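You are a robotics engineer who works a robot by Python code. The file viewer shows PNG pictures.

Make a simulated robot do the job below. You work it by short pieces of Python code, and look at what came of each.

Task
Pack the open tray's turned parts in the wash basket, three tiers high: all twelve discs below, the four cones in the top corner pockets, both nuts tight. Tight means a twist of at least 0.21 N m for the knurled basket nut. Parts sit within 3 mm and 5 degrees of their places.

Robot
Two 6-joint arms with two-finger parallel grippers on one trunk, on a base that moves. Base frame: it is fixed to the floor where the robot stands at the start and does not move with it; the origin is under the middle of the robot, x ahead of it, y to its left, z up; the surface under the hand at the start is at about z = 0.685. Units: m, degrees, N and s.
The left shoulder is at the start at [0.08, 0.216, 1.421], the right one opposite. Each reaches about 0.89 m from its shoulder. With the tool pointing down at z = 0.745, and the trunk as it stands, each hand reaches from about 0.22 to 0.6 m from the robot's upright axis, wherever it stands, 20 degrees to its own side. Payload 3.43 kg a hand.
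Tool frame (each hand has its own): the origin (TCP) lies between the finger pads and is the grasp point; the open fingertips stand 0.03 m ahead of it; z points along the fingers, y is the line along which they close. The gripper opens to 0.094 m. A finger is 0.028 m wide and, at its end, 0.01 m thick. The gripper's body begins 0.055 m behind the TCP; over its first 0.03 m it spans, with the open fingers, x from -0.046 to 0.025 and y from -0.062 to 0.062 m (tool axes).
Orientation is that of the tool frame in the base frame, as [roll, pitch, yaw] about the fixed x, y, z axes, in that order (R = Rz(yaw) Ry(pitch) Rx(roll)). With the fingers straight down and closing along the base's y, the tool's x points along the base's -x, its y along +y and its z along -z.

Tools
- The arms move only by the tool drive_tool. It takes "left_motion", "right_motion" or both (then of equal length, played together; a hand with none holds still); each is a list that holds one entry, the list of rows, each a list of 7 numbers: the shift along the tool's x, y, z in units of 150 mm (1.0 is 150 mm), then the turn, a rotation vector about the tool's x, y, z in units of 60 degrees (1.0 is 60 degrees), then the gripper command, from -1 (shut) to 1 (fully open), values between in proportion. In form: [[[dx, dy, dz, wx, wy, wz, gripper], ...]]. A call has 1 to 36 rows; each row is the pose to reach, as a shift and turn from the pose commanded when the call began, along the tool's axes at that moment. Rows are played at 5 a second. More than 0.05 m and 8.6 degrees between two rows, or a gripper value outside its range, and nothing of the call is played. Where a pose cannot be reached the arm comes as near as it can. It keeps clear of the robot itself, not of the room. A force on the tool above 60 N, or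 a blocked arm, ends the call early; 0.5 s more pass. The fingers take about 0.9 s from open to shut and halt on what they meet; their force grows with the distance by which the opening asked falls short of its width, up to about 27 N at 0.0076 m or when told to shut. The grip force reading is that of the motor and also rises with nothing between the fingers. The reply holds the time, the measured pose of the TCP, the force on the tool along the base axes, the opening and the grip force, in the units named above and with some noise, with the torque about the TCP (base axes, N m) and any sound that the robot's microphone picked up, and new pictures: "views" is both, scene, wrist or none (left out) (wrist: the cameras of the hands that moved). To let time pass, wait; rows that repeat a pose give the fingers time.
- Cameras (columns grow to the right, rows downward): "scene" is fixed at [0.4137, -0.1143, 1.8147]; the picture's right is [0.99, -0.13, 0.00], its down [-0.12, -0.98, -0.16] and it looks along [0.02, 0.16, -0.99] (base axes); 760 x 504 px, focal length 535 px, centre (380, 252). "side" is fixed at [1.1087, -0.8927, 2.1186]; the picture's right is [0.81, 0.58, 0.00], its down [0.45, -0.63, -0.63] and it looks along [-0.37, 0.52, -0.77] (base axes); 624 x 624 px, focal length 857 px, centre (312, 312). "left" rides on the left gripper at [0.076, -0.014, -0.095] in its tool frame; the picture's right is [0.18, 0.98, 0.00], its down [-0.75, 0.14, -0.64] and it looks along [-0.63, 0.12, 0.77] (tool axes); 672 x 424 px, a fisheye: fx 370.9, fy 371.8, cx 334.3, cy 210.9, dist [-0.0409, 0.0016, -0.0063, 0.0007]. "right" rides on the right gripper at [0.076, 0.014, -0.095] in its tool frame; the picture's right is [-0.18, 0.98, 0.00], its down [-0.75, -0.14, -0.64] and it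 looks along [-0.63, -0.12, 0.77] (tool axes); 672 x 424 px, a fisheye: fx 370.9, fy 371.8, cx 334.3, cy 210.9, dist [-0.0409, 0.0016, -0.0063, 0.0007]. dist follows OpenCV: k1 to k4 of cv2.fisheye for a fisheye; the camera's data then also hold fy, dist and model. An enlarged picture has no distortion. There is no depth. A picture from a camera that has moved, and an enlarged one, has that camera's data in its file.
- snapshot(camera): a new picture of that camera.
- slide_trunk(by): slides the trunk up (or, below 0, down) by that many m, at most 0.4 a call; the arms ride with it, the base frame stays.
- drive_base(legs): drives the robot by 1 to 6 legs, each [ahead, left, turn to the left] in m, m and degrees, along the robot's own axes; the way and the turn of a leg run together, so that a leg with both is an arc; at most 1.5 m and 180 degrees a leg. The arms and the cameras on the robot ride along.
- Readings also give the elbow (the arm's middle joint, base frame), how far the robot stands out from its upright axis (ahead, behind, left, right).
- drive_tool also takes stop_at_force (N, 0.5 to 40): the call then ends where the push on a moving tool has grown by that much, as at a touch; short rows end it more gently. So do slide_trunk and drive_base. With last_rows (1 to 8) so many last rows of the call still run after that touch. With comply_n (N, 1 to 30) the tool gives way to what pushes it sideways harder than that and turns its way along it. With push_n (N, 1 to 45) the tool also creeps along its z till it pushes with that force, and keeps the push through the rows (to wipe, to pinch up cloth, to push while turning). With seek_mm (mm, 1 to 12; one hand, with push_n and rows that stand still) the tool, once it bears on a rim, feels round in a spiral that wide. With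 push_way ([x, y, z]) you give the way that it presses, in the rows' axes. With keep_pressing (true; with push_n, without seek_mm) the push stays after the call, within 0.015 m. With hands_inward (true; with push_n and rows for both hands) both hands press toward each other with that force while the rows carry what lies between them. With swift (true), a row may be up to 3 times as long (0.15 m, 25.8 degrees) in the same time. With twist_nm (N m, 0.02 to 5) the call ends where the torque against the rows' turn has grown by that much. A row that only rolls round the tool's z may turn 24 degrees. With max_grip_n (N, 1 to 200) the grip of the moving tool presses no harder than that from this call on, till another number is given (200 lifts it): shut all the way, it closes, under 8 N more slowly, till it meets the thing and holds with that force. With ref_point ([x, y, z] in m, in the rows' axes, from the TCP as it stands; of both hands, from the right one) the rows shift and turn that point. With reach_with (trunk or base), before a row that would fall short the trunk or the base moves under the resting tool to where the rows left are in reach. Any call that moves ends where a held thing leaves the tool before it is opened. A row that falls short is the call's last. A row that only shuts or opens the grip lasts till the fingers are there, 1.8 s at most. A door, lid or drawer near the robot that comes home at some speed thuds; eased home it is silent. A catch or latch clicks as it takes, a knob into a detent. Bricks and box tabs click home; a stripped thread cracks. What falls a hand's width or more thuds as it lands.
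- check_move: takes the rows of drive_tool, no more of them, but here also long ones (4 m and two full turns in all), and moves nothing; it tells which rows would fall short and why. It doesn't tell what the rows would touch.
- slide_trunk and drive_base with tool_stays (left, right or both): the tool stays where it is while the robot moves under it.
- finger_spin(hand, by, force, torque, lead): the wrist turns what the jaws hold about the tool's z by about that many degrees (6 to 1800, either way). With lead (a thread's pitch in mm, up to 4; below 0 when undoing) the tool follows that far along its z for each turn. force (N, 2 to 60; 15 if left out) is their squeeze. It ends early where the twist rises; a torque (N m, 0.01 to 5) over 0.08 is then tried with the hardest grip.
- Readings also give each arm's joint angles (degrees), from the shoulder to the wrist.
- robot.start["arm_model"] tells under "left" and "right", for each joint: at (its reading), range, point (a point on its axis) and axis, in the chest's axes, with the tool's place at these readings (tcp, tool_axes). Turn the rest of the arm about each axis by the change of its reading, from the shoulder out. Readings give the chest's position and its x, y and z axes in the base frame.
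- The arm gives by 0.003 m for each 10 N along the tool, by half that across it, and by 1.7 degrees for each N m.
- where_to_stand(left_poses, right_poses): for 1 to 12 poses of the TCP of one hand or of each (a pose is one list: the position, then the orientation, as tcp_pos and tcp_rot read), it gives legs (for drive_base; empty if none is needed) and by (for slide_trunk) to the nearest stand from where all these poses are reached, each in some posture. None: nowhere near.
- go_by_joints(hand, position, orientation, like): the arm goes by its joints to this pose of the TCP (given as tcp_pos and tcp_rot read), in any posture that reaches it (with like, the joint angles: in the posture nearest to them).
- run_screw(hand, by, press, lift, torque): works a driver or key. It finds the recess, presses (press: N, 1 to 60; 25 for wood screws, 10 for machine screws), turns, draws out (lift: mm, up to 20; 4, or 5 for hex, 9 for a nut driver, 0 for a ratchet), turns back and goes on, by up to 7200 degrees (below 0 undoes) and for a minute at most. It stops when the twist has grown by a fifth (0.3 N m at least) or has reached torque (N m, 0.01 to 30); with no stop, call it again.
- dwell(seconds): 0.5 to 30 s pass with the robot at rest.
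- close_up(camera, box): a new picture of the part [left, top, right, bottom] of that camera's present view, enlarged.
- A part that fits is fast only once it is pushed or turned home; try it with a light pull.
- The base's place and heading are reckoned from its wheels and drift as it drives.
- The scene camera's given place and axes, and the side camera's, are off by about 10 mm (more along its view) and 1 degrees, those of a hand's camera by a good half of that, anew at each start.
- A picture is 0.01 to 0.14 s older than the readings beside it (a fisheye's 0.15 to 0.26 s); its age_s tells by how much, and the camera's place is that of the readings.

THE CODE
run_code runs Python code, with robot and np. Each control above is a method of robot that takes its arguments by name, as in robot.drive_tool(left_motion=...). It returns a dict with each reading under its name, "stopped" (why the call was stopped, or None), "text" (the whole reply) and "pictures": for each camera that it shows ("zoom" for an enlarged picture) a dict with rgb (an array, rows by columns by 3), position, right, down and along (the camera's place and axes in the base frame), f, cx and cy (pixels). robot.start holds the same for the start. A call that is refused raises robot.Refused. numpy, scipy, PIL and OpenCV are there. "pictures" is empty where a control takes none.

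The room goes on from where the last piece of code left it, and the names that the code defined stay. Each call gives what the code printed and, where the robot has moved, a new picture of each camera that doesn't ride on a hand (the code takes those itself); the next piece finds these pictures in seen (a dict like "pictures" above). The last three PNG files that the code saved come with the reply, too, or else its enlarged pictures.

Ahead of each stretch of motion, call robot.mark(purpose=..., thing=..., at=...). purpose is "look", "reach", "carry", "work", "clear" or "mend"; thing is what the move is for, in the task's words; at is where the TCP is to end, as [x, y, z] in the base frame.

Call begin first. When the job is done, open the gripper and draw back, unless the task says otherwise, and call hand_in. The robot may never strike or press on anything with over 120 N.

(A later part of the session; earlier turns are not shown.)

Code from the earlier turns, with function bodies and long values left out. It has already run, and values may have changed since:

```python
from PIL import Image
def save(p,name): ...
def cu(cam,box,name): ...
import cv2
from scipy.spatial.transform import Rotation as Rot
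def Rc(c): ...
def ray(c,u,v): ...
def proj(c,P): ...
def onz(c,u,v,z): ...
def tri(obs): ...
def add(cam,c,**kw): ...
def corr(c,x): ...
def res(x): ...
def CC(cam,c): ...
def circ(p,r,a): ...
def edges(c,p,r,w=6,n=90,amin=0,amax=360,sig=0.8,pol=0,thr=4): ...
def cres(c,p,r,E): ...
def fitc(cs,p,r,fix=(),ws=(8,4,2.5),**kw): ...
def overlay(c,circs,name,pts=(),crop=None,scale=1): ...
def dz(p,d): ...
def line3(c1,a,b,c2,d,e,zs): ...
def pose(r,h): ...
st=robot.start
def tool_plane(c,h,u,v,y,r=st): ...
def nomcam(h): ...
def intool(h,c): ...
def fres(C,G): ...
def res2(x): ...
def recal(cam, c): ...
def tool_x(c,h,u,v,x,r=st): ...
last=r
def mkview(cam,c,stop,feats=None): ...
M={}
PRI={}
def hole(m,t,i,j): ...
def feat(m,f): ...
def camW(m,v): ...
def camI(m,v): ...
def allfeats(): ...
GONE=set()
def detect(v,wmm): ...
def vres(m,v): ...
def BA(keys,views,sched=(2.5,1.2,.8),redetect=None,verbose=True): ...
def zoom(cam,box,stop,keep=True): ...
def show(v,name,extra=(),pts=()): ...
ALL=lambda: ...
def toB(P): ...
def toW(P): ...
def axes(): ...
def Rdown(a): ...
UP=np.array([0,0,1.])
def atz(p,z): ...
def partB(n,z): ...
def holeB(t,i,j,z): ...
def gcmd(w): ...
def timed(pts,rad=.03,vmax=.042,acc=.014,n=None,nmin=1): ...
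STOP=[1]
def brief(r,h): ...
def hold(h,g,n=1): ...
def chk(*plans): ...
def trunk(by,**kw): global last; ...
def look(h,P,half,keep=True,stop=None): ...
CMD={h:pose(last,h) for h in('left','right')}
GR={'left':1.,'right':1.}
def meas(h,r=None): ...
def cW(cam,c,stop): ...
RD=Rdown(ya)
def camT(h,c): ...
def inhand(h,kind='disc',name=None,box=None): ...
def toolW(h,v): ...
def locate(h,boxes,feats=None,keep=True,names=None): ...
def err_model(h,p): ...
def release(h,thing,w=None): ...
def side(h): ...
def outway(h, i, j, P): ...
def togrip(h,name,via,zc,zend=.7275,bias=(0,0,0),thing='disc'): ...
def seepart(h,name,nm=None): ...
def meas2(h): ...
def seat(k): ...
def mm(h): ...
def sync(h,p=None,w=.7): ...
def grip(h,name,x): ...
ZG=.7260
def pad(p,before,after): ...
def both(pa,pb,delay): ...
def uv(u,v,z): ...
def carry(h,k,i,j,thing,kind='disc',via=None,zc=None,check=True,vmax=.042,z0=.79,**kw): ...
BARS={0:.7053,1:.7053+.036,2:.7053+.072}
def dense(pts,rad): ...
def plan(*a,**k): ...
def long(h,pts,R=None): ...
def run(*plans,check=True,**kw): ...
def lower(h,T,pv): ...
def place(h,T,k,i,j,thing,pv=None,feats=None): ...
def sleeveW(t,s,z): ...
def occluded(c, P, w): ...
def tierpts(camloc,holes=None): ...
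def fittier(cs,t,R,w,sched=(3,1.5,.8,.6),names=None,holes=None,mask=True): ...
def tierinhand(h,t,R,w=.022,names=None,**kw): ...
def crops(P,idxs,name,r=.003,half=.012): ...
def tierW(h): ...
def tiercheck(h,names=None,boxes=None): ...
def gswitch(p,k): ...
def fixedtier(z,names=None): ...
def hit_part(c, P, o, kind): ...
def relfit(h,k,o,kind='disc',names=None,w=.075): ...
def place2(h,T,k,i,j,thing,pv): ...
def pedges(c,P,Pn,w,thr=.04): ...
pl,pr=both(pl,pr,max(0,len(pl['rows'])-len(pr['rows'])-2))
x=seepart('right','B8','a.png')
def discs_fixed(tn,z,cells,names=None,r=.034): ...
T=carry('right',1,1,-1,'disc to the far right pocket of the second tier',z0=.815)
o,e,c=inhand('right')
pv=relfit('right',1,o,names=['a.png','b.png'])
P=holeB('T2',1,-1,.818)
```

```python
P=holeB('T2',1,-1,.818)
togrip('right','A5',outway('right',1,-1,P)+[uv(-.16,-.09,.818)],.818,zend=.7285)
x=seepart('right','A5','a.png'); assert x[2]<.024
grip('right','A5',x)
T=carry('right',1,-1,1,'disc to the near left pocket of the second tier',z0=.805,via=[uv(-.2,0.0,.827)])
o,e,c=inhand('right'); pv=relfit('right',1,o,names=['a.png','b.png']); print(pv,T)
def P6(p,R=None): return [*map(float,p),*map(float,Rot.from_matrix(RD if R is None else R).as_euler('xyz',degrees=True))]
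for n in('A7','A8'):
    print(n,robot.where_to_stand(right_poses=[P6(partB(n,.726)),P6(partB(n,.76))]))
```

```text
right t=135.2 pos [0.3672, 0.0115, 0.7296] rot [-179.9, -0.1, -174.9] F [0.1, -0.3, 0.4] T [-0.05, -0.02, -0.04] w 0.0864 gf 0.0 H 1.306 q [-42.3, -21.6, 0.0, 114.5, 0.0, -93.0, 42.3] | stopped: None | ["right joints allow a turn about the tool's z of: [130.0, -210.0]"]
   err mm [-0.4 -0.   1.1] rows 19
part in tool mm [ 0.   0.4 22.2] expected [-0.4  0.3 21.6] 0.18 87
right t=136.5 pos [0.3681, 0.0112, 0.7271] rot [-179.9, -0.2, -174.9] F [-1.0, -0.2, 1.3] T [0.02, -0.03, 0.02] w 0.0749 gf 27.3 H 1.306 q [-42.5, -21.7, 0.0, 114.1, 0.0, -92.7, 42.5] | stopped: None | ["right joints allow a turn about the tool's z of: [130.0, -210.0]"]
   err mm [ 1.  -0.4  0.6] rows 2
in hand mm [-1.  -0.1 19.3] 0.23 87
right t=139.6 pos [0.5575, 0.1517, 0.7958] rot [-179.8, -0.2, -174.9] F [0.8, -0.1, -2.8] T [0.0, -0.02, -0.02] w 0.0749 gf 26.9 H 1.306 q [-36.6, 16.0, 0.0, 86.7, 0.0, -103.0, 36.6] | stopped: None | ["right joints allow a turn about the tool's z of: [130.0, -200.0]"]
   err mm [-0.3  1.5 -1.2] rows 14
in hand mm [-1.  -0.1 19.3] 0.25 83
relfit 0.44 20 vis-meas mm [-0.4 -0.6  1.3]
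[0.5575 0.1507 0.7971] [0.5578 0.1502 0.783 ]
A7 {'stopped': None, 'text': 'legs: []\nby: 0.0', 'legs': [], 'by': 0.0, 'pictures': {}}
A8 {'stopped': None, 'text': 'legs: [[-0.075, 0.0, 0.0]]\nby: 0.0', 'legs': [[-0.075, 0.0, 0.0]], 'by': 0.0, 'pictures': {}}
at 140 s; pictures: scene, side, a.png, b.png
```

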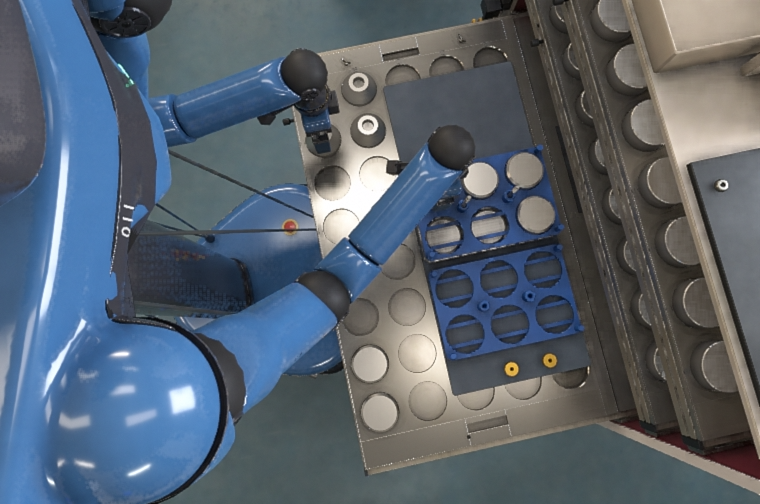

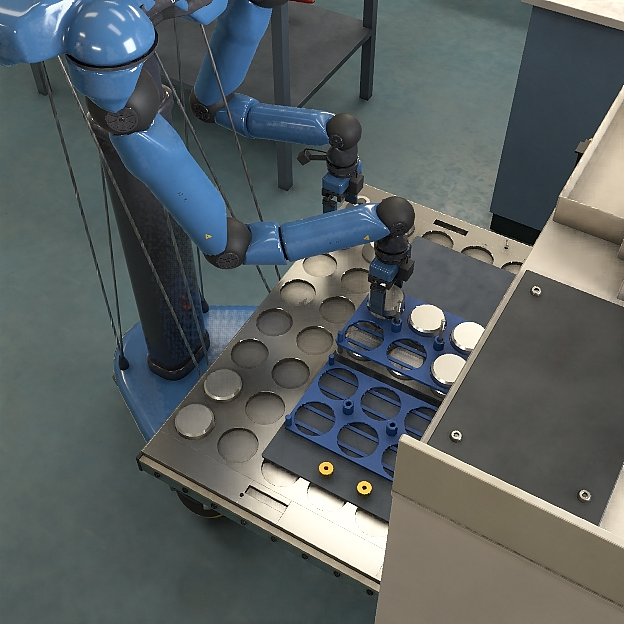

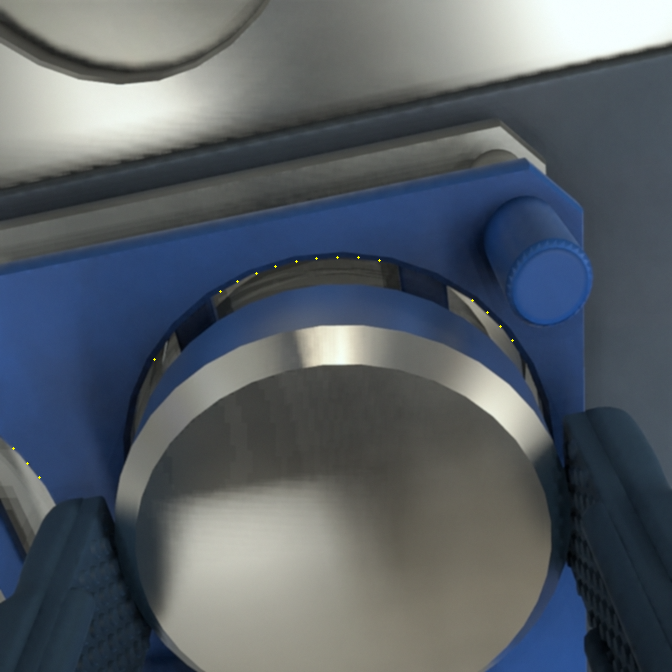

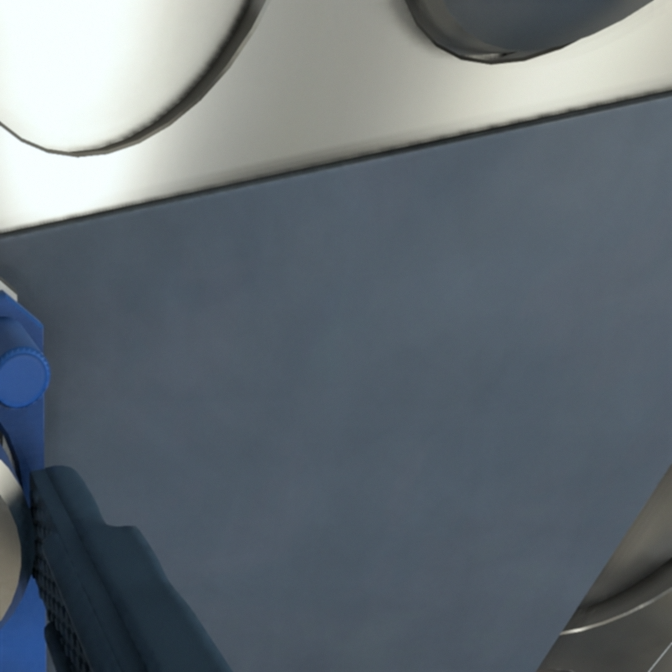

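```python
place2('right',T,1,-1,1,'disc in the near left pocket',.6*pv+.4*mm('right'))
print(robot.where_to_stand(left_poses=[P6(partB('A1',.726)),P6(partB('A1',.79)),P6(holeB('S',-1,-1,.82))],right_poses=[P6(partB('A8',.726)),P6(partB('A8',.79)),P6(holeB('S',0,-1,.783))]))
robot.mark(purpose='reach',thing='disc',at=partB('A7',ZG).tolist())
r=run(plan('right',[atz(CMD['right'][0],.818),uv(-.11,-.04,.818)],RD,rad=[(.012,.025)]))
def drive(legs):
    global last
    r=robot.drive_base(legs=legs); last=r; STOP[0]+=1
    for h in('left','right'):
        brief(r,h); R=CMD[h][1]; CMD[h]=(mm(h),R)
    print(r['robot x, y, heading']); return r
r=drive([[-.075,0,0]])
```

```text
right t=140.8 pos [0.5557, 0.1499, 0.7823] rot [-179.9, -0.2, -174.9] F [-0.6, -1.2, 0.1] T [-0.01, -0.01, -0.01] w 0.0749 gf 27.2 H 1.306 q [-36.5, 15.6, 0.0, 84.9, 0.0, -100.7, 36.6] | stopped: None | ["right joints allow a turn about the tool's z of: [130.0, -200.0]"]
   err mm [-2.1 -0.3  0.3] rows 5
seat dz mm -0.5 xy [-2.  -0.2]
right t=141.6 pos [0.5573, 0.1488, 0.7814] rot [-179.9, -0.2, -174.9] F [-0.4, 0.9, -0.9] T [0.02, -0.03, 0.02] w 0.0861 gf 0.1 H 1.306 q [-36.5, 15.6, 0.0, 84.6, 0.0, -100.4, 36.6] | stopped: None | ["right joints allow a turn about the tool's z of: [130.0, -200.0]"]
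   err mm [-0.5 -1.4 -0.6] rows 1
{'stopped': None, 'text': 'legs: [[0.225, 0.0, 0.0]]\nby: 0.2', 'legs': [[0.225, 0.0, 0.0]], 'by': 0.2, 'pictures': {}}
right t=143.5 pos [0.5506, 0.0642, 0.8195] rot [-179.9, -0.2, -174.9] F [0.1, 0.6, 0.8] T [-0.01, 0.0, -0.02] w 0.0861 gf 0.1 H 1.306 q [-27.8, 7.5, 0.0, 102.5, 0.0, -110.1, 27.8] | stopped: None | ["right joints allow a turn about the tool's z of: [140.0, -200.0]"]
   err mm [-0.5  1.6  1.5] rows 8
left t=145.1 pos [0.2662, 0.2965, 0.8002] rot [-180.0, -0.2, -175.2] F [0.9, 0.2, -0.6] T [-0.03, 0.01, -0.01] w 0.0869 gf 0.0 H 1.306 q [3.3, -31.4, 0.0, 132.9, -0.1, -101.6, -3.6] | stopped: None | []
right t=145.1 pos [0.4772, 0.0577, 0.8206] rot [-179.9, -0.2, -174.9] F [-0.3, 0.4, 0.8] T [0.02, 0.01, 0.04] w 0.0861 gf 0.0 H 1.306 q [-27.8, 7.4, 0.0, 102.5, 0.0, -110.2, 27.8] | stopped: None | []
[0.0465, 0.0495, 4.9]
at 145 s; pictures: scene, side
```

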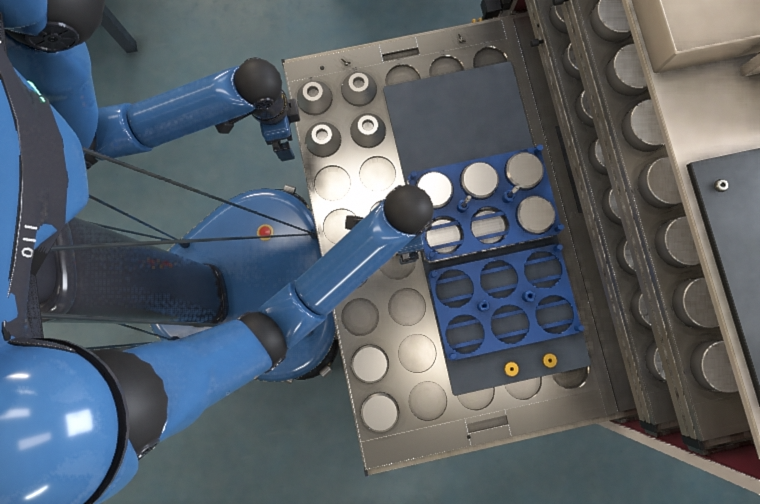

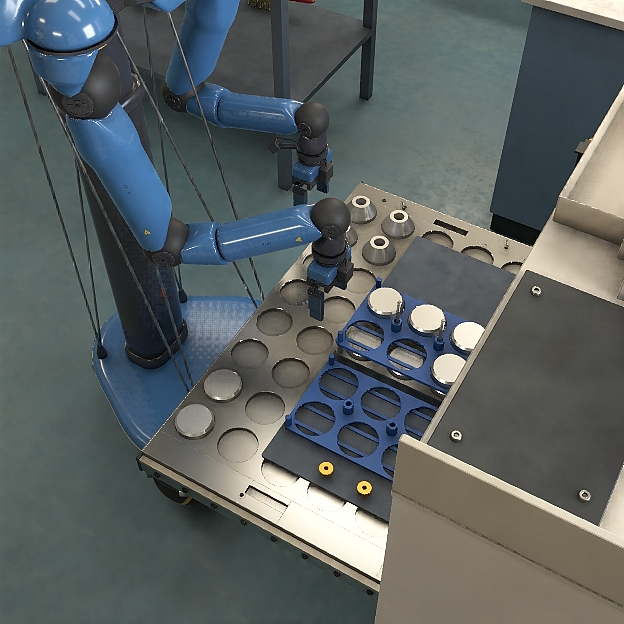

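```python
GONE.add('S')
def redrift(specs):
    vs=[zoom(h,b,STOP[0],False) for h,b in specs]
    PRI['drift']=(M['drift'].copy(),np.array([.003,.003,.004]))
    BA(['drift'],vs,sched=(4,2,1,.8)); return vs
vs=redrift([('left',[250,60,480,270]),('left',[420,60,640,260]),('right',[20,20,230,250]),('right',[0,0,130,160]),('right',[520,20,672,200])])
ex,ey,ya=axes(); RD=Rdown(ya)
show(vs[0],'a.png'); show(vs[2],'b.png')
for n in('A7','A8'): print(n,end=' '); long('right',[partB(n,.79),partB(n,.76),partB(n,.726)])
for n in('A1','A2'): print(n,end=' '); long('left',[partB(n,.79),partB(n,.76),partB(n,.726)])
long('right',[holeB('T2',0,-1,.827),holeB('T2',0,-1,.78)])
RR=Rdown(ya+np.pi/2)
long('right',[toB(sleeveW('R',-1,.78)),toB(sleeveW('R',-1,.745)),toB(sleeveW('R',-1,.84)),toB(sleeveW('R',-1,.895))+ey*.05,toB(sleeveW('S',-1,.895)),toB(sleeveW('S',-1,.817))],RR)
```

```text
drift [-0.004   0.0003 -0.0004] +- [0.0004 0.0004 0.0009]
pn_left_67 [ 0.3  0.2 -0.3] [-0.01  0.01 -0.  ] +- [0.4 0.3 0.5] [0.05 0.05 0.05]
pn_right_67 [-0.2  1.  -0.9] [-0.04 -0.01  0.01] +- [0.4 0.3 0.3] [0.04 0.04 0.04]
[('l', 67, 1, 1.28), ('r', 67, 2, 0.57), ('r', 67, 1, 0.5), ('r', 67, 1, 0.2)]
A7 right every row is in reach
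A8 right every row is in reach
A1 left every row is in reach
A2 left every row is in reach
right every row is in reach
right right hand would fall short: row 4, 5 (row 4: joint 5 at its end (1 is at the shoulder); short by 0.01 m and 0.0 degrees; another posture of the arm reaches the last pose; with reach_with the robot looks for a place from which the rows are in reach)
at 145 s; pictures: scene, side, a.png, b.png
```

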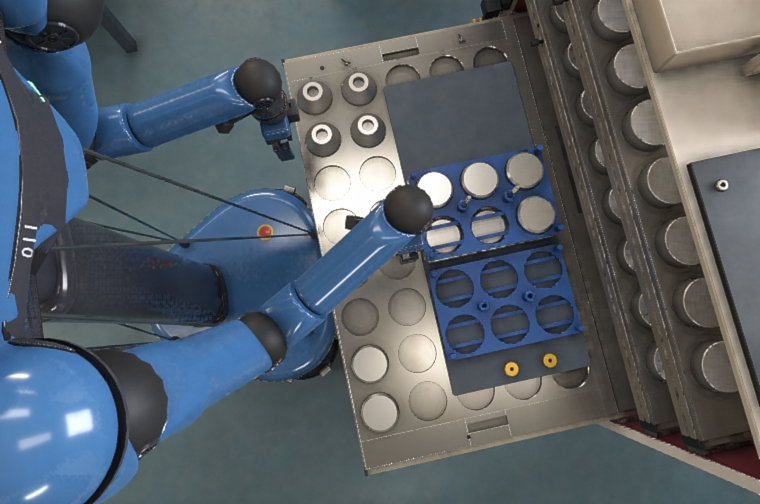

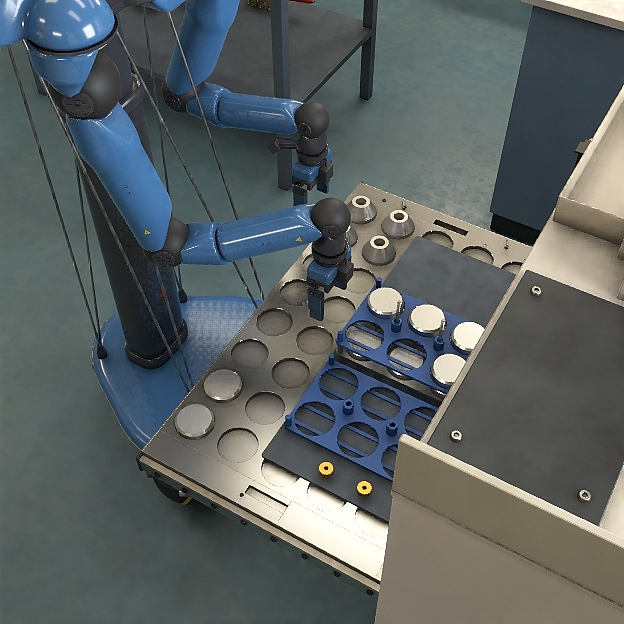

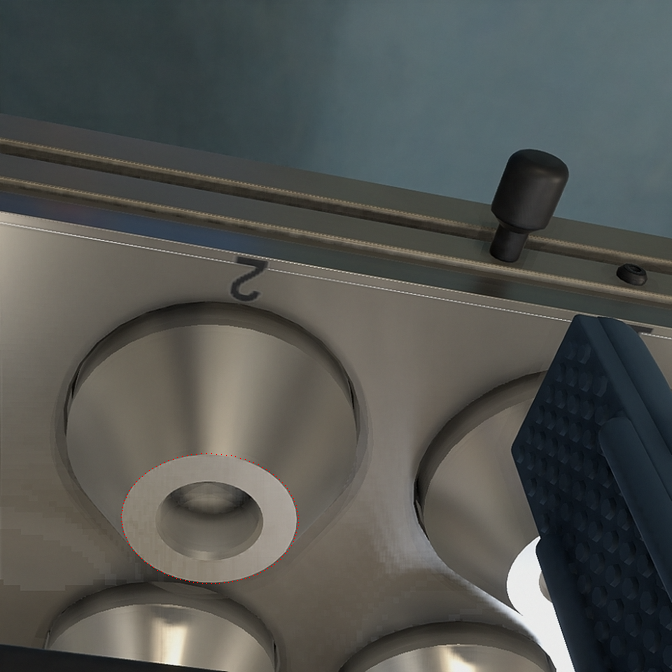

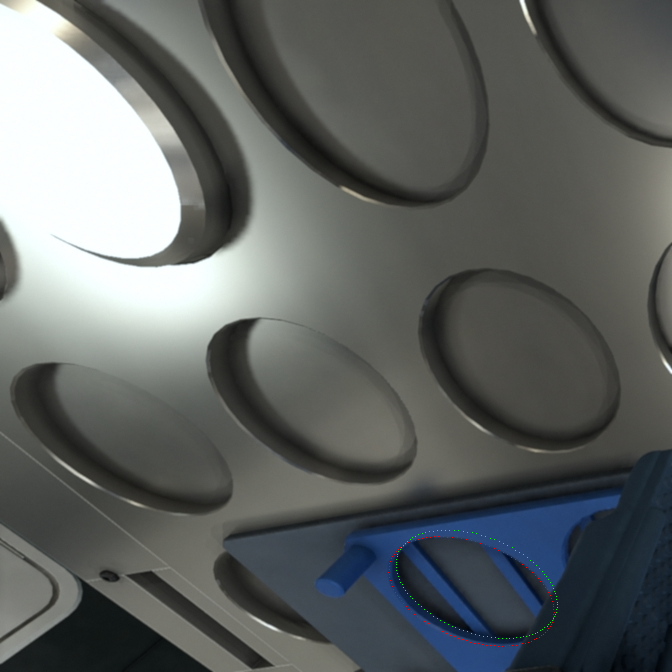

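```python
CMD['right']=(mm('right'),Rdown(np.radians(5.0))); CMD['left']=(mm('left'),Rdown(np.radians(4.9)))
P=partB('A7',ZG); robot.mark(purpose='reach',thing='disc',at=P.tolist())
r=run(plan('right',[atz(P,.785),atz(P,.729)],RD,rad=[(.05,.03)])); sync('right')
x=seepart('right','A7','a.png'); assert x[2]<.025
grip('right','A7',x)
T=carry('right',1,0,-1,'disc to the middle right pocket of the second tier',z0=.80,via=[uv(-.16,-.17,.827),uv(-.012,-.09,.827)])
o,e,c=inhand('right'); pv=relfit('right',1,o,names=['a.png','b.png']); print(pv,T)
```

```text
right t=148.2 pos [0.3866, -0.1849, 0.7297] rot [-179.9, -0.2, -174.9] F [-0.6, -0.2, -0.3] T [-0.03, -0.02, 0.0] w 0.0861 gf 0.0 H 1.306 q [11.7, -17.9, 0.0, 111.9, -0.2, -94.2, -11.7] | stopped: None | ["right joints allow a turn about the tool's z of: [180.0, -160.0]"]
   err mm [ 0.7 -1.6  0.7] rows 13
part in tool mm [ 2.6  3.1 22.8] expected [ 0.6  1.2 22.2] 0.23 89
right t=150.1 pos [0.3838, -0.1815, 0.7269] rot [-179.8, -0.3, -174.9] F [-0.9, 0.2, -0.3] T [-0.02, -0.02, 0.02] w 0.0748 gf 26.1 H 1.306 q [11.0, -18.5, 0.0, 111.8, -0.2, -93.5, -11.0] | stopped: None | ["right joints allow a turn about the tool's z of: [180.0, -160.0]"]
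   err mm [0.1 0.1 0.2] rows 2
in hand mm [-0.4 -0.1 19.1] 0.29 89
right t=154.0 pos [0.6601, 0.0658, 0.7987] rot [-179.8, -0.2, -174.9] F [-0.1, -0.3, -2.2] T [0.02, -0.01, 0.0] w 0.0748 gf 26.5 H 1.306 q [-18.4, 35.9, 0.0, 55.1, -0.1, -91.2, 18.4] | stopped: None | ["right joints allow a turn about the tool's z of: [150.0, -190.0]"]
   err mm [-2.3  1.3  1.9] rows 18
in hand mm [-0.5 -0.1 19.2] 0.24 78
relfit 0.49 21 vis-meas mm [1.4 0.2 2.2]
[0.6613 0.0656 0.7997] [0.6624 0.0645 0.7828]
at 154 s; pictures: scene, side, a.png, b.png
```

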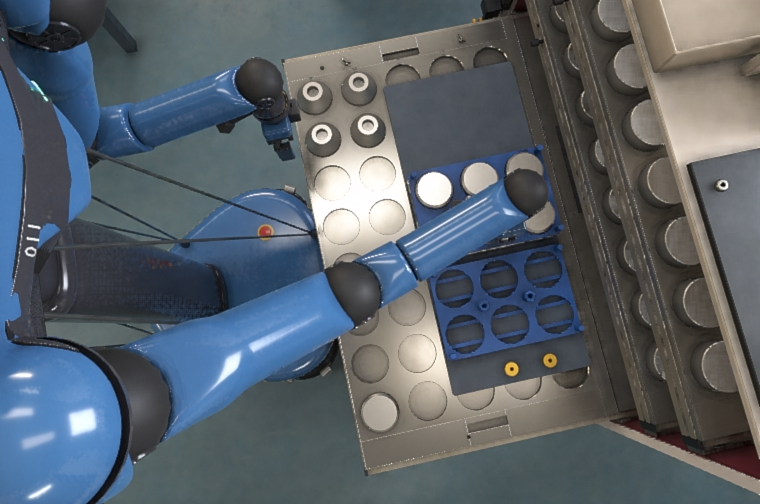

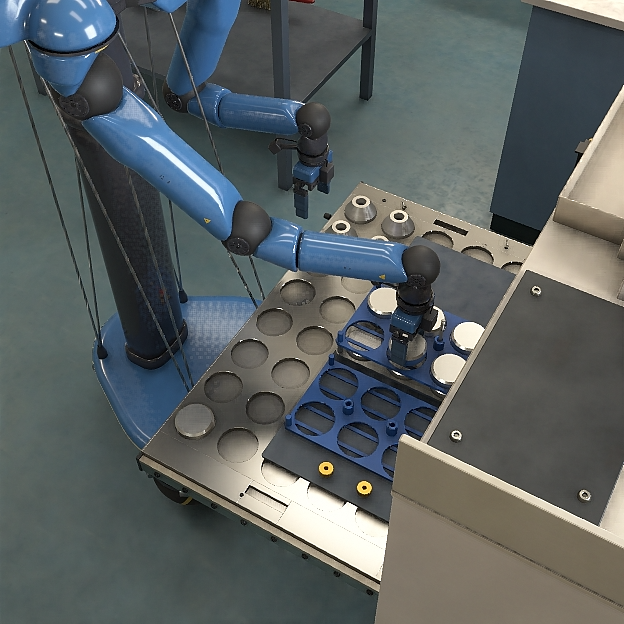

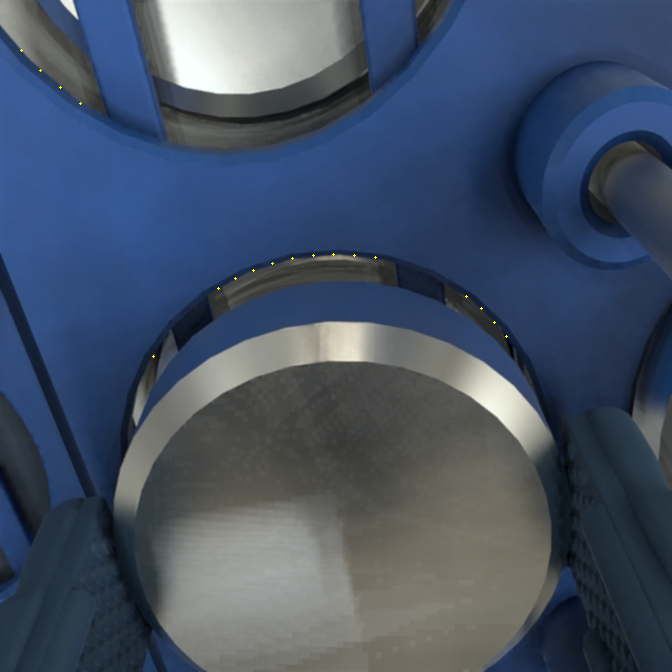

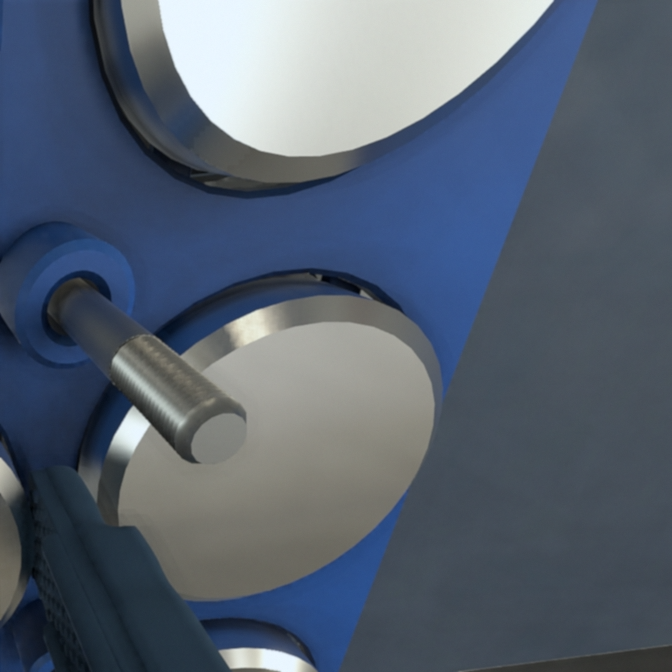

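```python
pv[2]=.7985
place2('right',T,1,0,-1,'disc in the middle right pocket',pv)
M['drift']=M['drift']+np.array([.0015,-.0007,0]); sync('right',w=1)
P=holeB('T2',0,-1,.818)
togrip('right','A8',outway('right',0,-1,P)+[uv(-.16,-.23,.818)],.818,zend=.7285)
x=seepart('right','A8','a.png'); assert x[2]<.025
grip('right','A8',x)
T=carry('right',1,-1,-1,'disc to the near right pocket of the second tier',z0=.79,via=[uv(-.16,-.15,.827)])
o,e,c=inhand('right'); pv=relfit('right',1,o,names=['a.png','b.png']); print(pv,T)
```

```text
right t=155.9 pos [0.6606, 0.0676, 0.7831] rot [-179.8, -0.3, -174.9] F [-0.9, -0.3, -1.7] T [-0.02, 0.04, 0.01] w 0.0748 gf 26.9 H 1.306 q [-18.4, 36.6, 0.0, 51.2, -0.1, -88.2, 18.4] | stopped: stopped in row 6 (right hand): the force on the tool changed by as much as was asked; the commanded pose now lies on the row's line, as far along as the tool got | ["right joints allow a turn about the tool's z of: [150.0, -190.0]", "stopped in row 6 (right hand): the force on the tool changed by as much as was asked; the commanded pose now lies on the row's line, as far along as the tool got"]
   err mm [-1.8  3.1  1.3] rows 6
seat dz mm 0.1 xy [-2.8  2.1]
right t=157.6 pos [0.6601, 0.0665, 0.781] rot [-179.8, -0.3, -174.9] F [0.5, 0.0, 0.3] T [0.0, -0.01, 0.0] w 0.0867 gf 0.0 H 1.306 q [-18.4, 36.6, 0.0, 51.0, -0.1, -88.0, 18.4] | stopped: None | ["right joints allow a turn about the tool's z of: [150.0, -190.0]"]
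   err mm [-0.5 -1.1 -2.1] rows 1
right t=161.6 pos [0.3912, -0.2804, 0.7304] rot [-179.8, -0.3, -174.9] F [0.5, 0.3, -0.3] T [0.03, -0.01, -0.02] w 0.0867 gf 0.0 H 1.306 q [31.8, -12.8, 0.0, 107.8, -0.3, -95.2, -31.8] | stopped: None | ["right joints allow a turn about the tool's z of: [200.0, -140.0]"]
   err mm [-1.2  0.   1.9] rows 19
part in tool mm [-0.7  0.2 22.6] expected [-1.3  0.3 22.3] 0.3 90
right t=162.9 pos [0.3918, -0.2815, 0.7275] rot [-179.8, -0.3, -174.9] F [0.4, -0.3, 0.3] T [0.0, 0.03, -0.05] w 0.0749 gf 26.8 H 1.306 q [31.5, -12.6, 0.0, 107.1, -0.4, -94.6, -31.6] | stopped: None | ["right joints allow a turn about the tool's z of: [200.0, -140.0]"]
   err mm [ 0.  -0.9  0.6] rows 2
in hand mm [ 0.8 -0.1 19.5] 0.31 90
right t=166.7 pos [0.5693, 0.0572, 0.7965] rot [-179.7, -0.3, -174.9] F [-1.0, -0.9, -2.7] T [0.0, 0.02, -0.01] w 0.0749 gf 26.3 H 1.306 q [-21.6, 19.5, 0.0, 81.5, -0.1, -101.4, 21.6] | stopped: None | ["right joints allow a turn about the tool's z of: [150.0, -190.0]"]
   err mm [ 1.9  0.2 -0.7] rows 17
in hand mm [ 0.7 -0.1 19.5] 0.29 81
relfit 0.41 16 vis-meas mm [-0.   0.2  0.8]
[0.5691 0.0567 0.7971] [0.5674 0.057  0.7832]
at 167 s; pictures: scene, side, a.png, b.png
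```

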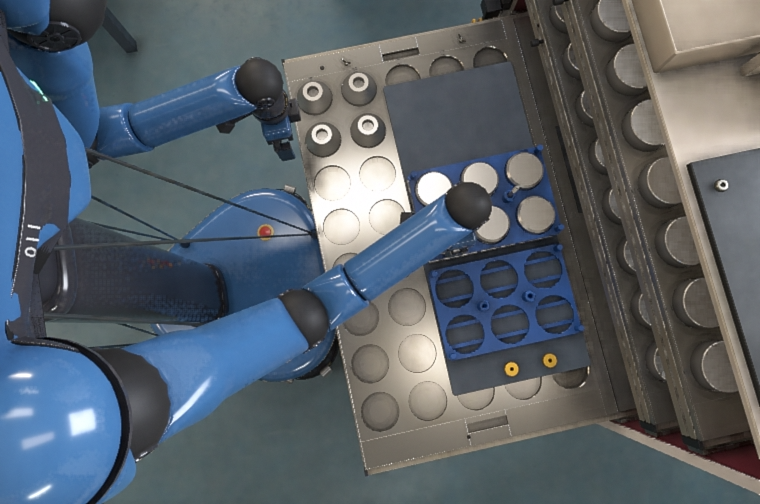

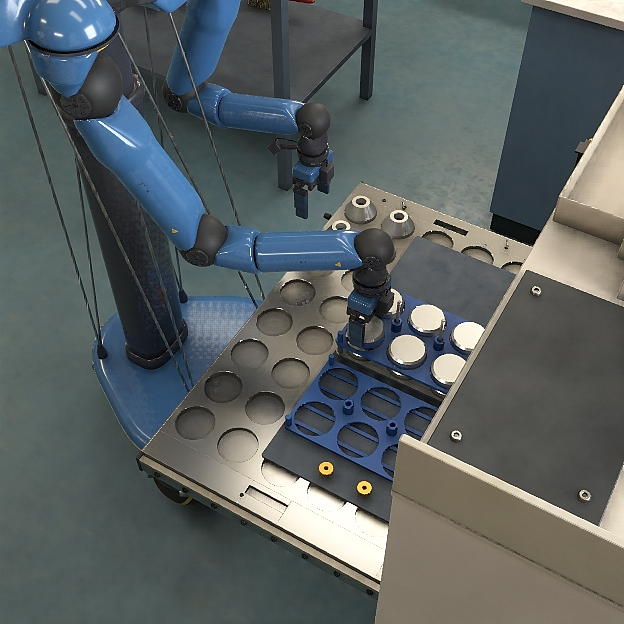

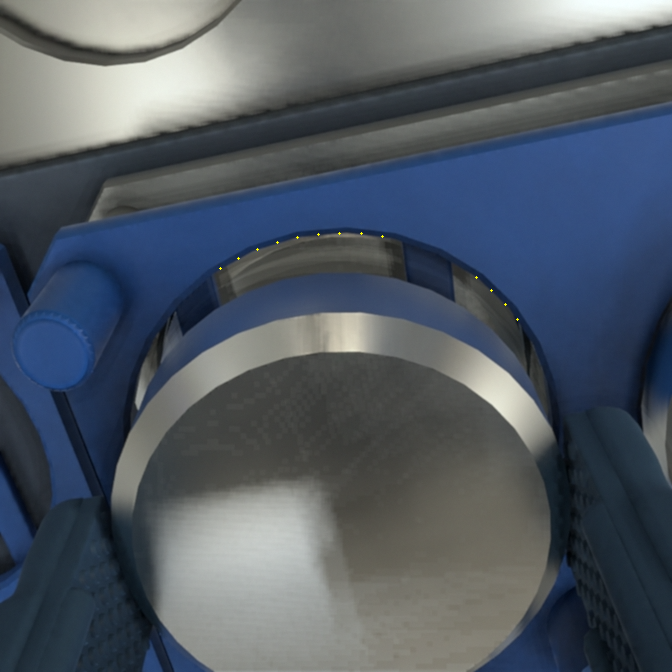

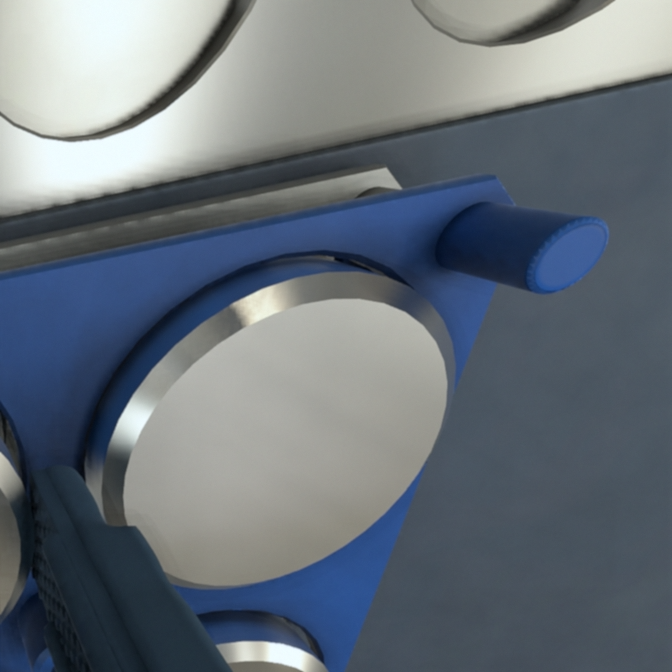

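```python
place2('right',T,1,-1,-1,'disc in the near right pocket',.7*pv+.3*mm('right'))
robot.mark(purpose='clear',thing='disc in the near right pocket',at=(CMD['right'][0]+UP*.04).tolist())
r=trunk(.04); sync('left'); sync('right')
RR=Rdown(ya+np.pi/2)
P=toB(sleeveW('R',-1,.7475))
robot.mark(purpose='reach',thing='third tier, by its near sleeve',at=P.tolist())
p=plan('right',[CMD['right'][0]-ey*.06,atz(P,.81),P],RR,g=gcmd(.042),rad=[.03,(.04,.03)],rspan=(0,.74))
c0=uv(0,0,0); print(np.c_[(p['P']-c0)@ex,(p['P']-c0)@ey,p['P'][:,2],np.array(p['rows'])[:,5]*60])
r=run(p); sync('right')
pW=toB(np.r_[M['R'][:2],M['tier'][3]]); RW=Rot.from_rotvec([0,0,M['R'][2]-M['drift'][2]]).as_matrix()
p_,R_=mm('right'),meas2('right')[1]; tt,Rr=tierinhand('right',R_.T@(pW-p_),R_.T@RW,w=.042,names=['a.png'])
discs_fixed('T2',.7639,[(-1,-1),(0,-1),(1,-1),(-1,1)],'b.png')
```

```text
right t=168.4 pos [0.5668, 0.0579, 0.782] rot [-179.8, -0.3, -174.9] F [0.1, 1.2, -2.3] T [0.0, 0.02, 0.01] w 0.0749 gf 26.7 H 1.306 q [-21.8, 19.1, 0.0, 79.8, -0.1, -99.3, 21.8] | stopped: None | ["right joints allow a turn about the tool's z of: [150.0, -190.0]"]
   err mm [-0.6  0.9 -0.2] rows 6
seat dz mm 0.1 xy [-0.5  0.8]
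right t=169.8 pos [0.5672, 0.0581, 0.7823] rot [-179.7, -0.5, -174.9] F [-0.5, -0.4, -0.5] T [0.01, -0.02, 0.02] w 0.0860 gf 0.2 H 1.306 q [-21.8, 19.3, 0.0, 79.6, -0.1, -99.3, 21.8] | stopped: None | ["right joints allow a turn about the tool's z of: [150.0, -190.0]"]
   err mm [-0.2  1.1  0.1] rows 1
left t=170.9 pos [0.2659, 0.2975, 0.8384] rot [-180.0, -0.2, -175.2] F [0.6, 0.6, 0.6] T [-0.03, -0.01, -0.01] w 0.0869 gf 0.0 H 1.345 q [3.4, -31.3, 0.0, 132.9, -0.1, -101.7, -3.7] | stopped: None | []
   err mm [-0.9  0.9 -1. ]
right t=170.9 pos [0.5668, 0.0571, 0.821] rot [-179.7, -0.5, -174.9] F [0.5, -0.2, 0.1] T [0.03, 0.02, -0.01] w 0.0860 gf 0.1 H 1.345 q [-21.9, 19.2, 0.0, 79.7, -0.1, -99.3, 21.8] | stopped: None | []
   err mm [-0.6 -0.4 -2. ]
[[ -0.0946  -0.0514   0.822   -5.1261]
 [ -0.0946  -0.0585   0.822  -10.838 ]
 [ -0.0946  -0.0696   0.822  -17.0385]
 [ -0.0945  -0.0847   0.822  -23.6305]
 [ -0.0922  -0.1037   0.8214 -30.5168]
 [ -0.0859  -0.1249   0.8198 -37.6004]
 [ -0.0765  -0.1452   0.8174 -44.784 ]
 [ -0.0668  -0.165    0.815  -51.9705]
 [ -0.0587  -0.1815   0.8118 -59.0627]
 [ -0.0528  -0.1936   0.8057 -65.9636]
 [ -0.0491  -0.2009   0.7973 -72.576 ]
 [ -0.0474  -0.2046   0.7861 -78.8028]
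 [ -0.0471  -0.205    0.7722 -84.5467]
 [ -0.0471  -0.205    0.7613 -89.7107]
 [ -0.0471  -0.205    0.7544 -90.    ]
 [ -0.0471  -0.205    0.7512 -90.    ]
 [ -0.0471  -0.205    0.7493 -90.    ]
 [ -0.0471  -0.205    0.7481 -90.    ]
 [ -0.0471  -0.205    0.7475 -90.    ]]
right t=175.0 pos [0.6276, -0.0929, 0.7497] rot [179.8, -0.3, -85.0] F [0.1, -0.1, -0.7] T [0.01, 0.02, -0.02] w 0.0416 gf 0.1 H 1.345 q [-2.4, 23.0, 0.0, 60.5, -0.2, -83.7, -87.5] | stopped: None | ["right joints allow a turn about the tool's z of: [260.0, -80.0]"]
   err mm [-0.2  2.1  2.2] rows 19
tier fit 0.66 182
sleeves in tool mm [array([ 1.3,  1.3, 39.1]), array([  1.4, -93.7,  38.7])] world rpy [-0.04  0.02  4.91]
(-1, -1) off mm [ 0.3  0.1 -0. ] 0.22 125
(0, -1) off mm [ 0.1  1.3 -0. ] 0.29 180
(1, -1) off mm [-0.7  0.1 -0.1] 0.42 160
(-1, 1) off mm [-0.6 -1.5  0. ] 0.25 175
at 175 s; pictures: scene, side, a.png, x.png, b.png
```

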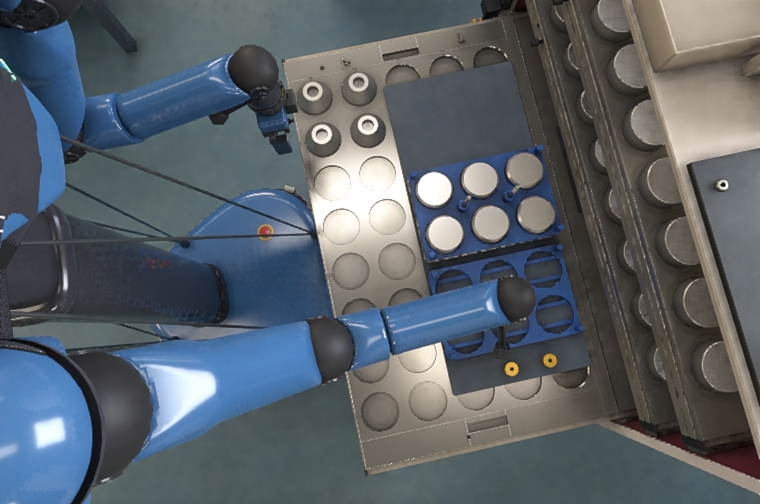

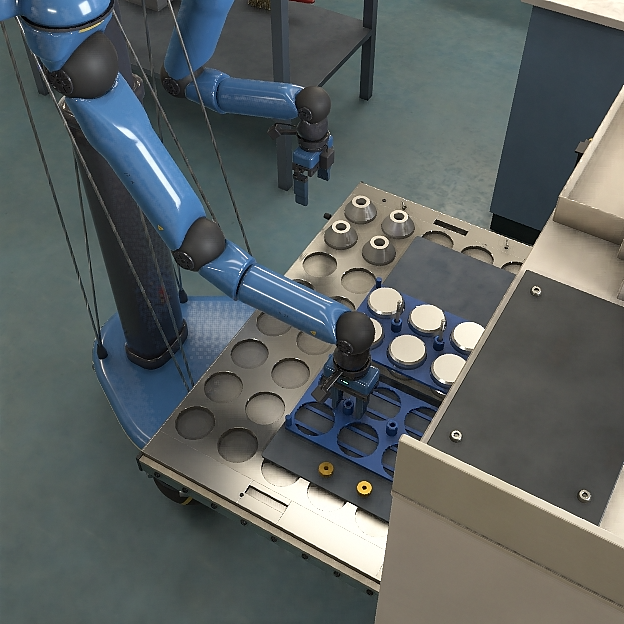

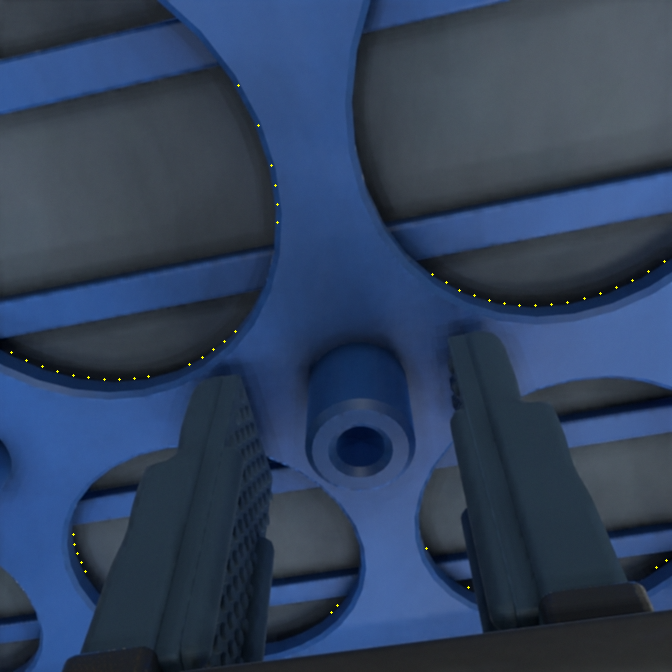

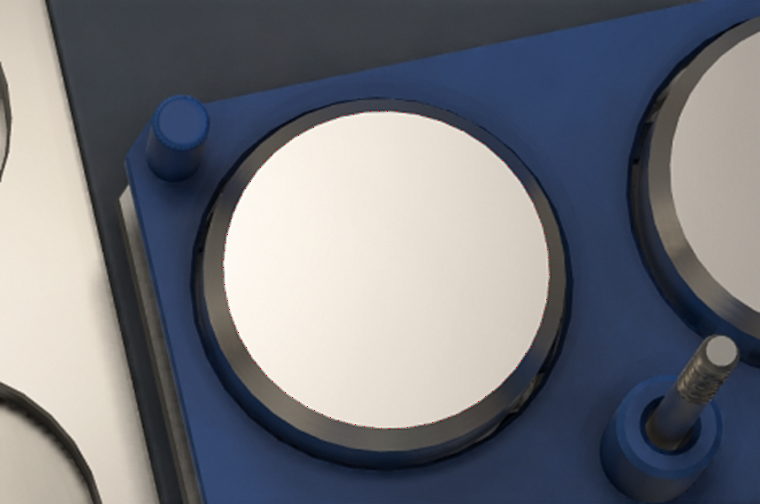

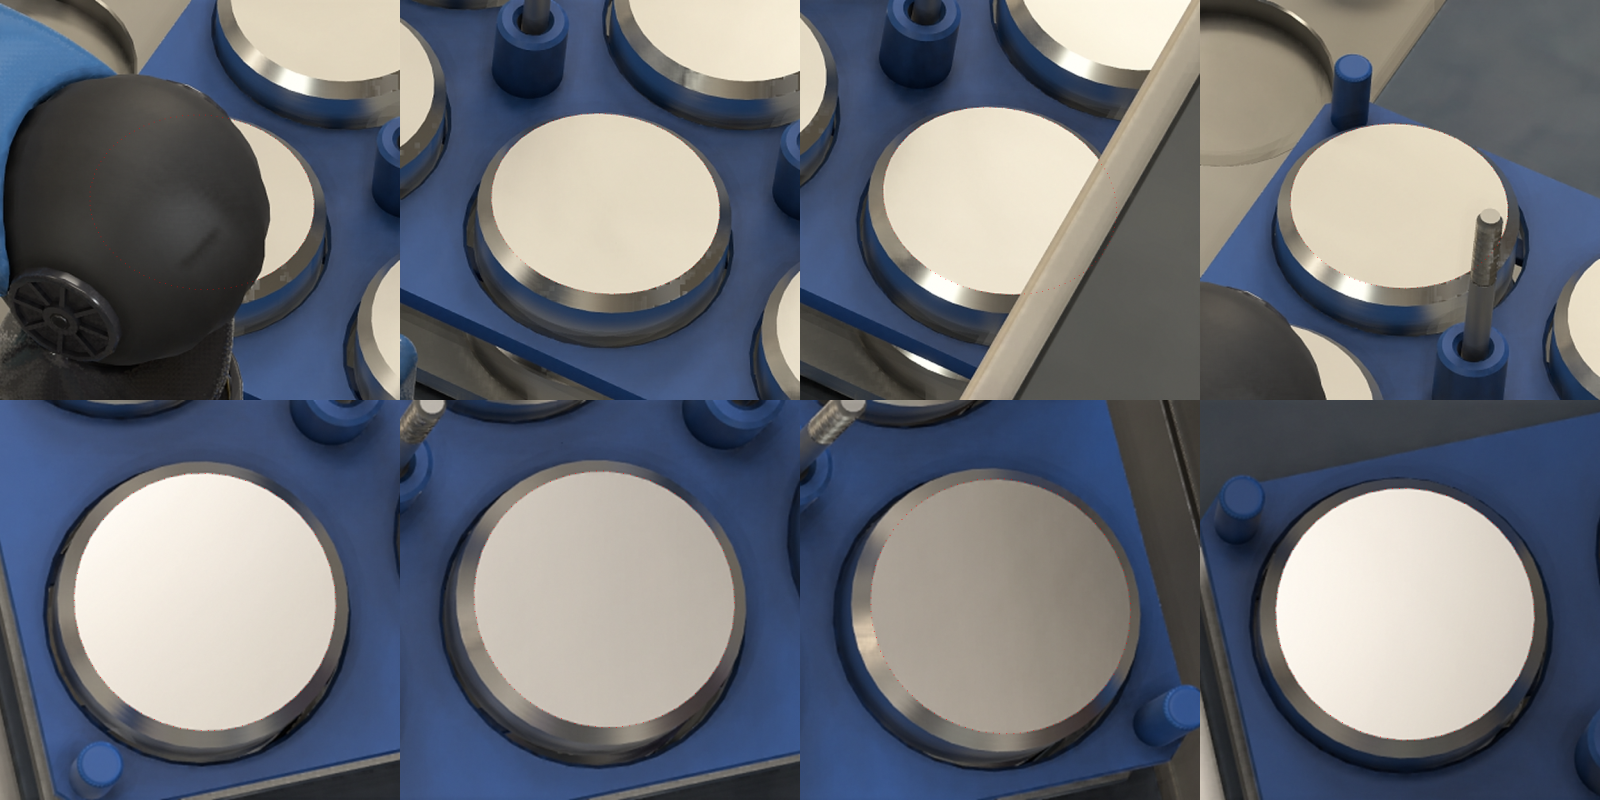

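```python
d=np.array([.001,.001,.003])
p,R=CMD['right']
r=run(dict(h='right',rows=[[*map(float,d/.15),0,0,0,GR['right']],[*map(float,d/.15),0,0,0,-1.]],P=np.array([p+R@d]),R=R,g=-1))
assert .02<r['right_width']<.0235
tt,Rr=tierinhand('right',tt-d,Rr); GONE.add('R')
CMD['right']=(mm('right'),RR); P0=CMD['right'][0]
so=tt+Rr@np.array([-M['tier'][1]/2,0,0]); print(so)
H1=toB(sleeveW('S',-1,.832+.007+.010+so[2]))-RR[:,0]*so[0]-RR[:,1]*so[1]
robot.mark(purpose='carry',thing='third tier onto the rods',at=atz(H1,.783+so[2]).tolist())
p=plan('right',[atz(P0,.835)-ex*.004,atz(P0,.896)+ey*.05-ex*.004,atz(H1,.896),H1],RR,g=-1,rad=[.015,.04,(.03,.008)],vmax=.03,acc=.008)
print(np.c_[(p['P']-c0)@ex,(p['P']-c0)@ey,p['P'][:,2]])
r=run(p)
tt,Rr=tierinhand('right',tt,Rr,sched=(2,1,.6))
t2_,R2_,out=tiercheck('right',names=['a.png','x.png','b.png','c.png'])
```

```text
right t=175.9 pos [0.6271, -0.0968, 0.7462] rot [179.8, -0.3, -85.0] F [0.0, -0.3, 0.9] T [-0.01, -0.13, 0.02] w 0.0213 gf 27.2 H 1.345 q [-2.2, 22.8, 0.0, 60.3, -0.2, -83.3, -87.7] | stopped: None | ["right joints allow a turn about the tool's z of: [260.0, -80.0]"]
   err mm [ 0.7 -1.7  0.9] rows 2
tier fit 0.89 191
sleeves in tool mm [array([-0.1, -0.3, 35.5]), array([ -0.3, -95.3,  35.5])] world rpy [-0.33  0.14  5.05]
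[-0.0001 -0.0003  0.0355]
[[-0.0477 -0.2067  0.7515]
 [-0.0483 -0.2067  0.7646]
 [-0.0492 -0.2067  0.7851]
 [-0.0504 -0.2067  0.8113]
 [-0.0513 -0.2048  0.8325]
 [-0.0515 -0.1943  0.8502]
 [-0.0515 -0.1771  0.8707]
 [-0.0513 -0.1568  0.8863]
 [-0.0509 -0.1332  0.8946]
 [-0.0503 -0.106   0.896 ]
 [-0.0496 -0.0771  0.896 ]
 [-0.0489 -0.0483  0.896 ]
 [-0.0484 -0.0244  0.8959]
 [-0.048  -0.0081  0.8941]
 [-0.0478 -0.0005  0.8897]
 [-0.0478 -0.0001  0.886 ]
 [-0.0478 -0.0001  0.8845]]
right t=179.6 pos [0.61, 0.1093, 0.8848] rot [179.6, -0.2, -85.2] F [0.0, -0.2, -2.4] T [-0.02, 0.08, -0.01] w 0.0213 gf 26.7 H 1.345 q [-24.8, 30.9, 0.0, 72.3, 0.0, -103.7, -65.0] | stopped: None | ["right joints allow a turn about the tool's z of: [230.0, -100.0]"]
   err mm [0.8 0.2 0.3] rows 17
tier fit 0.57 240
sleeves in tool mm [array([-0.3, -0.2, 34.4]), array([ -0.4, -95.2,  34.4])] world rpy [0.1  0.35 4.97]
tier fit 0.67 430
-1 arm [-0.5  0.8  8.2] fixed cams [0.  0.9 8.8]
1 arm [-0.5  0.8  7.6] fixed cams [0.  1.  8.1]
rpy [0.16 0.44 5.03] plate z 0.8505
at 180 s; pictures: scene, side, x.png, b.png, c.png
```

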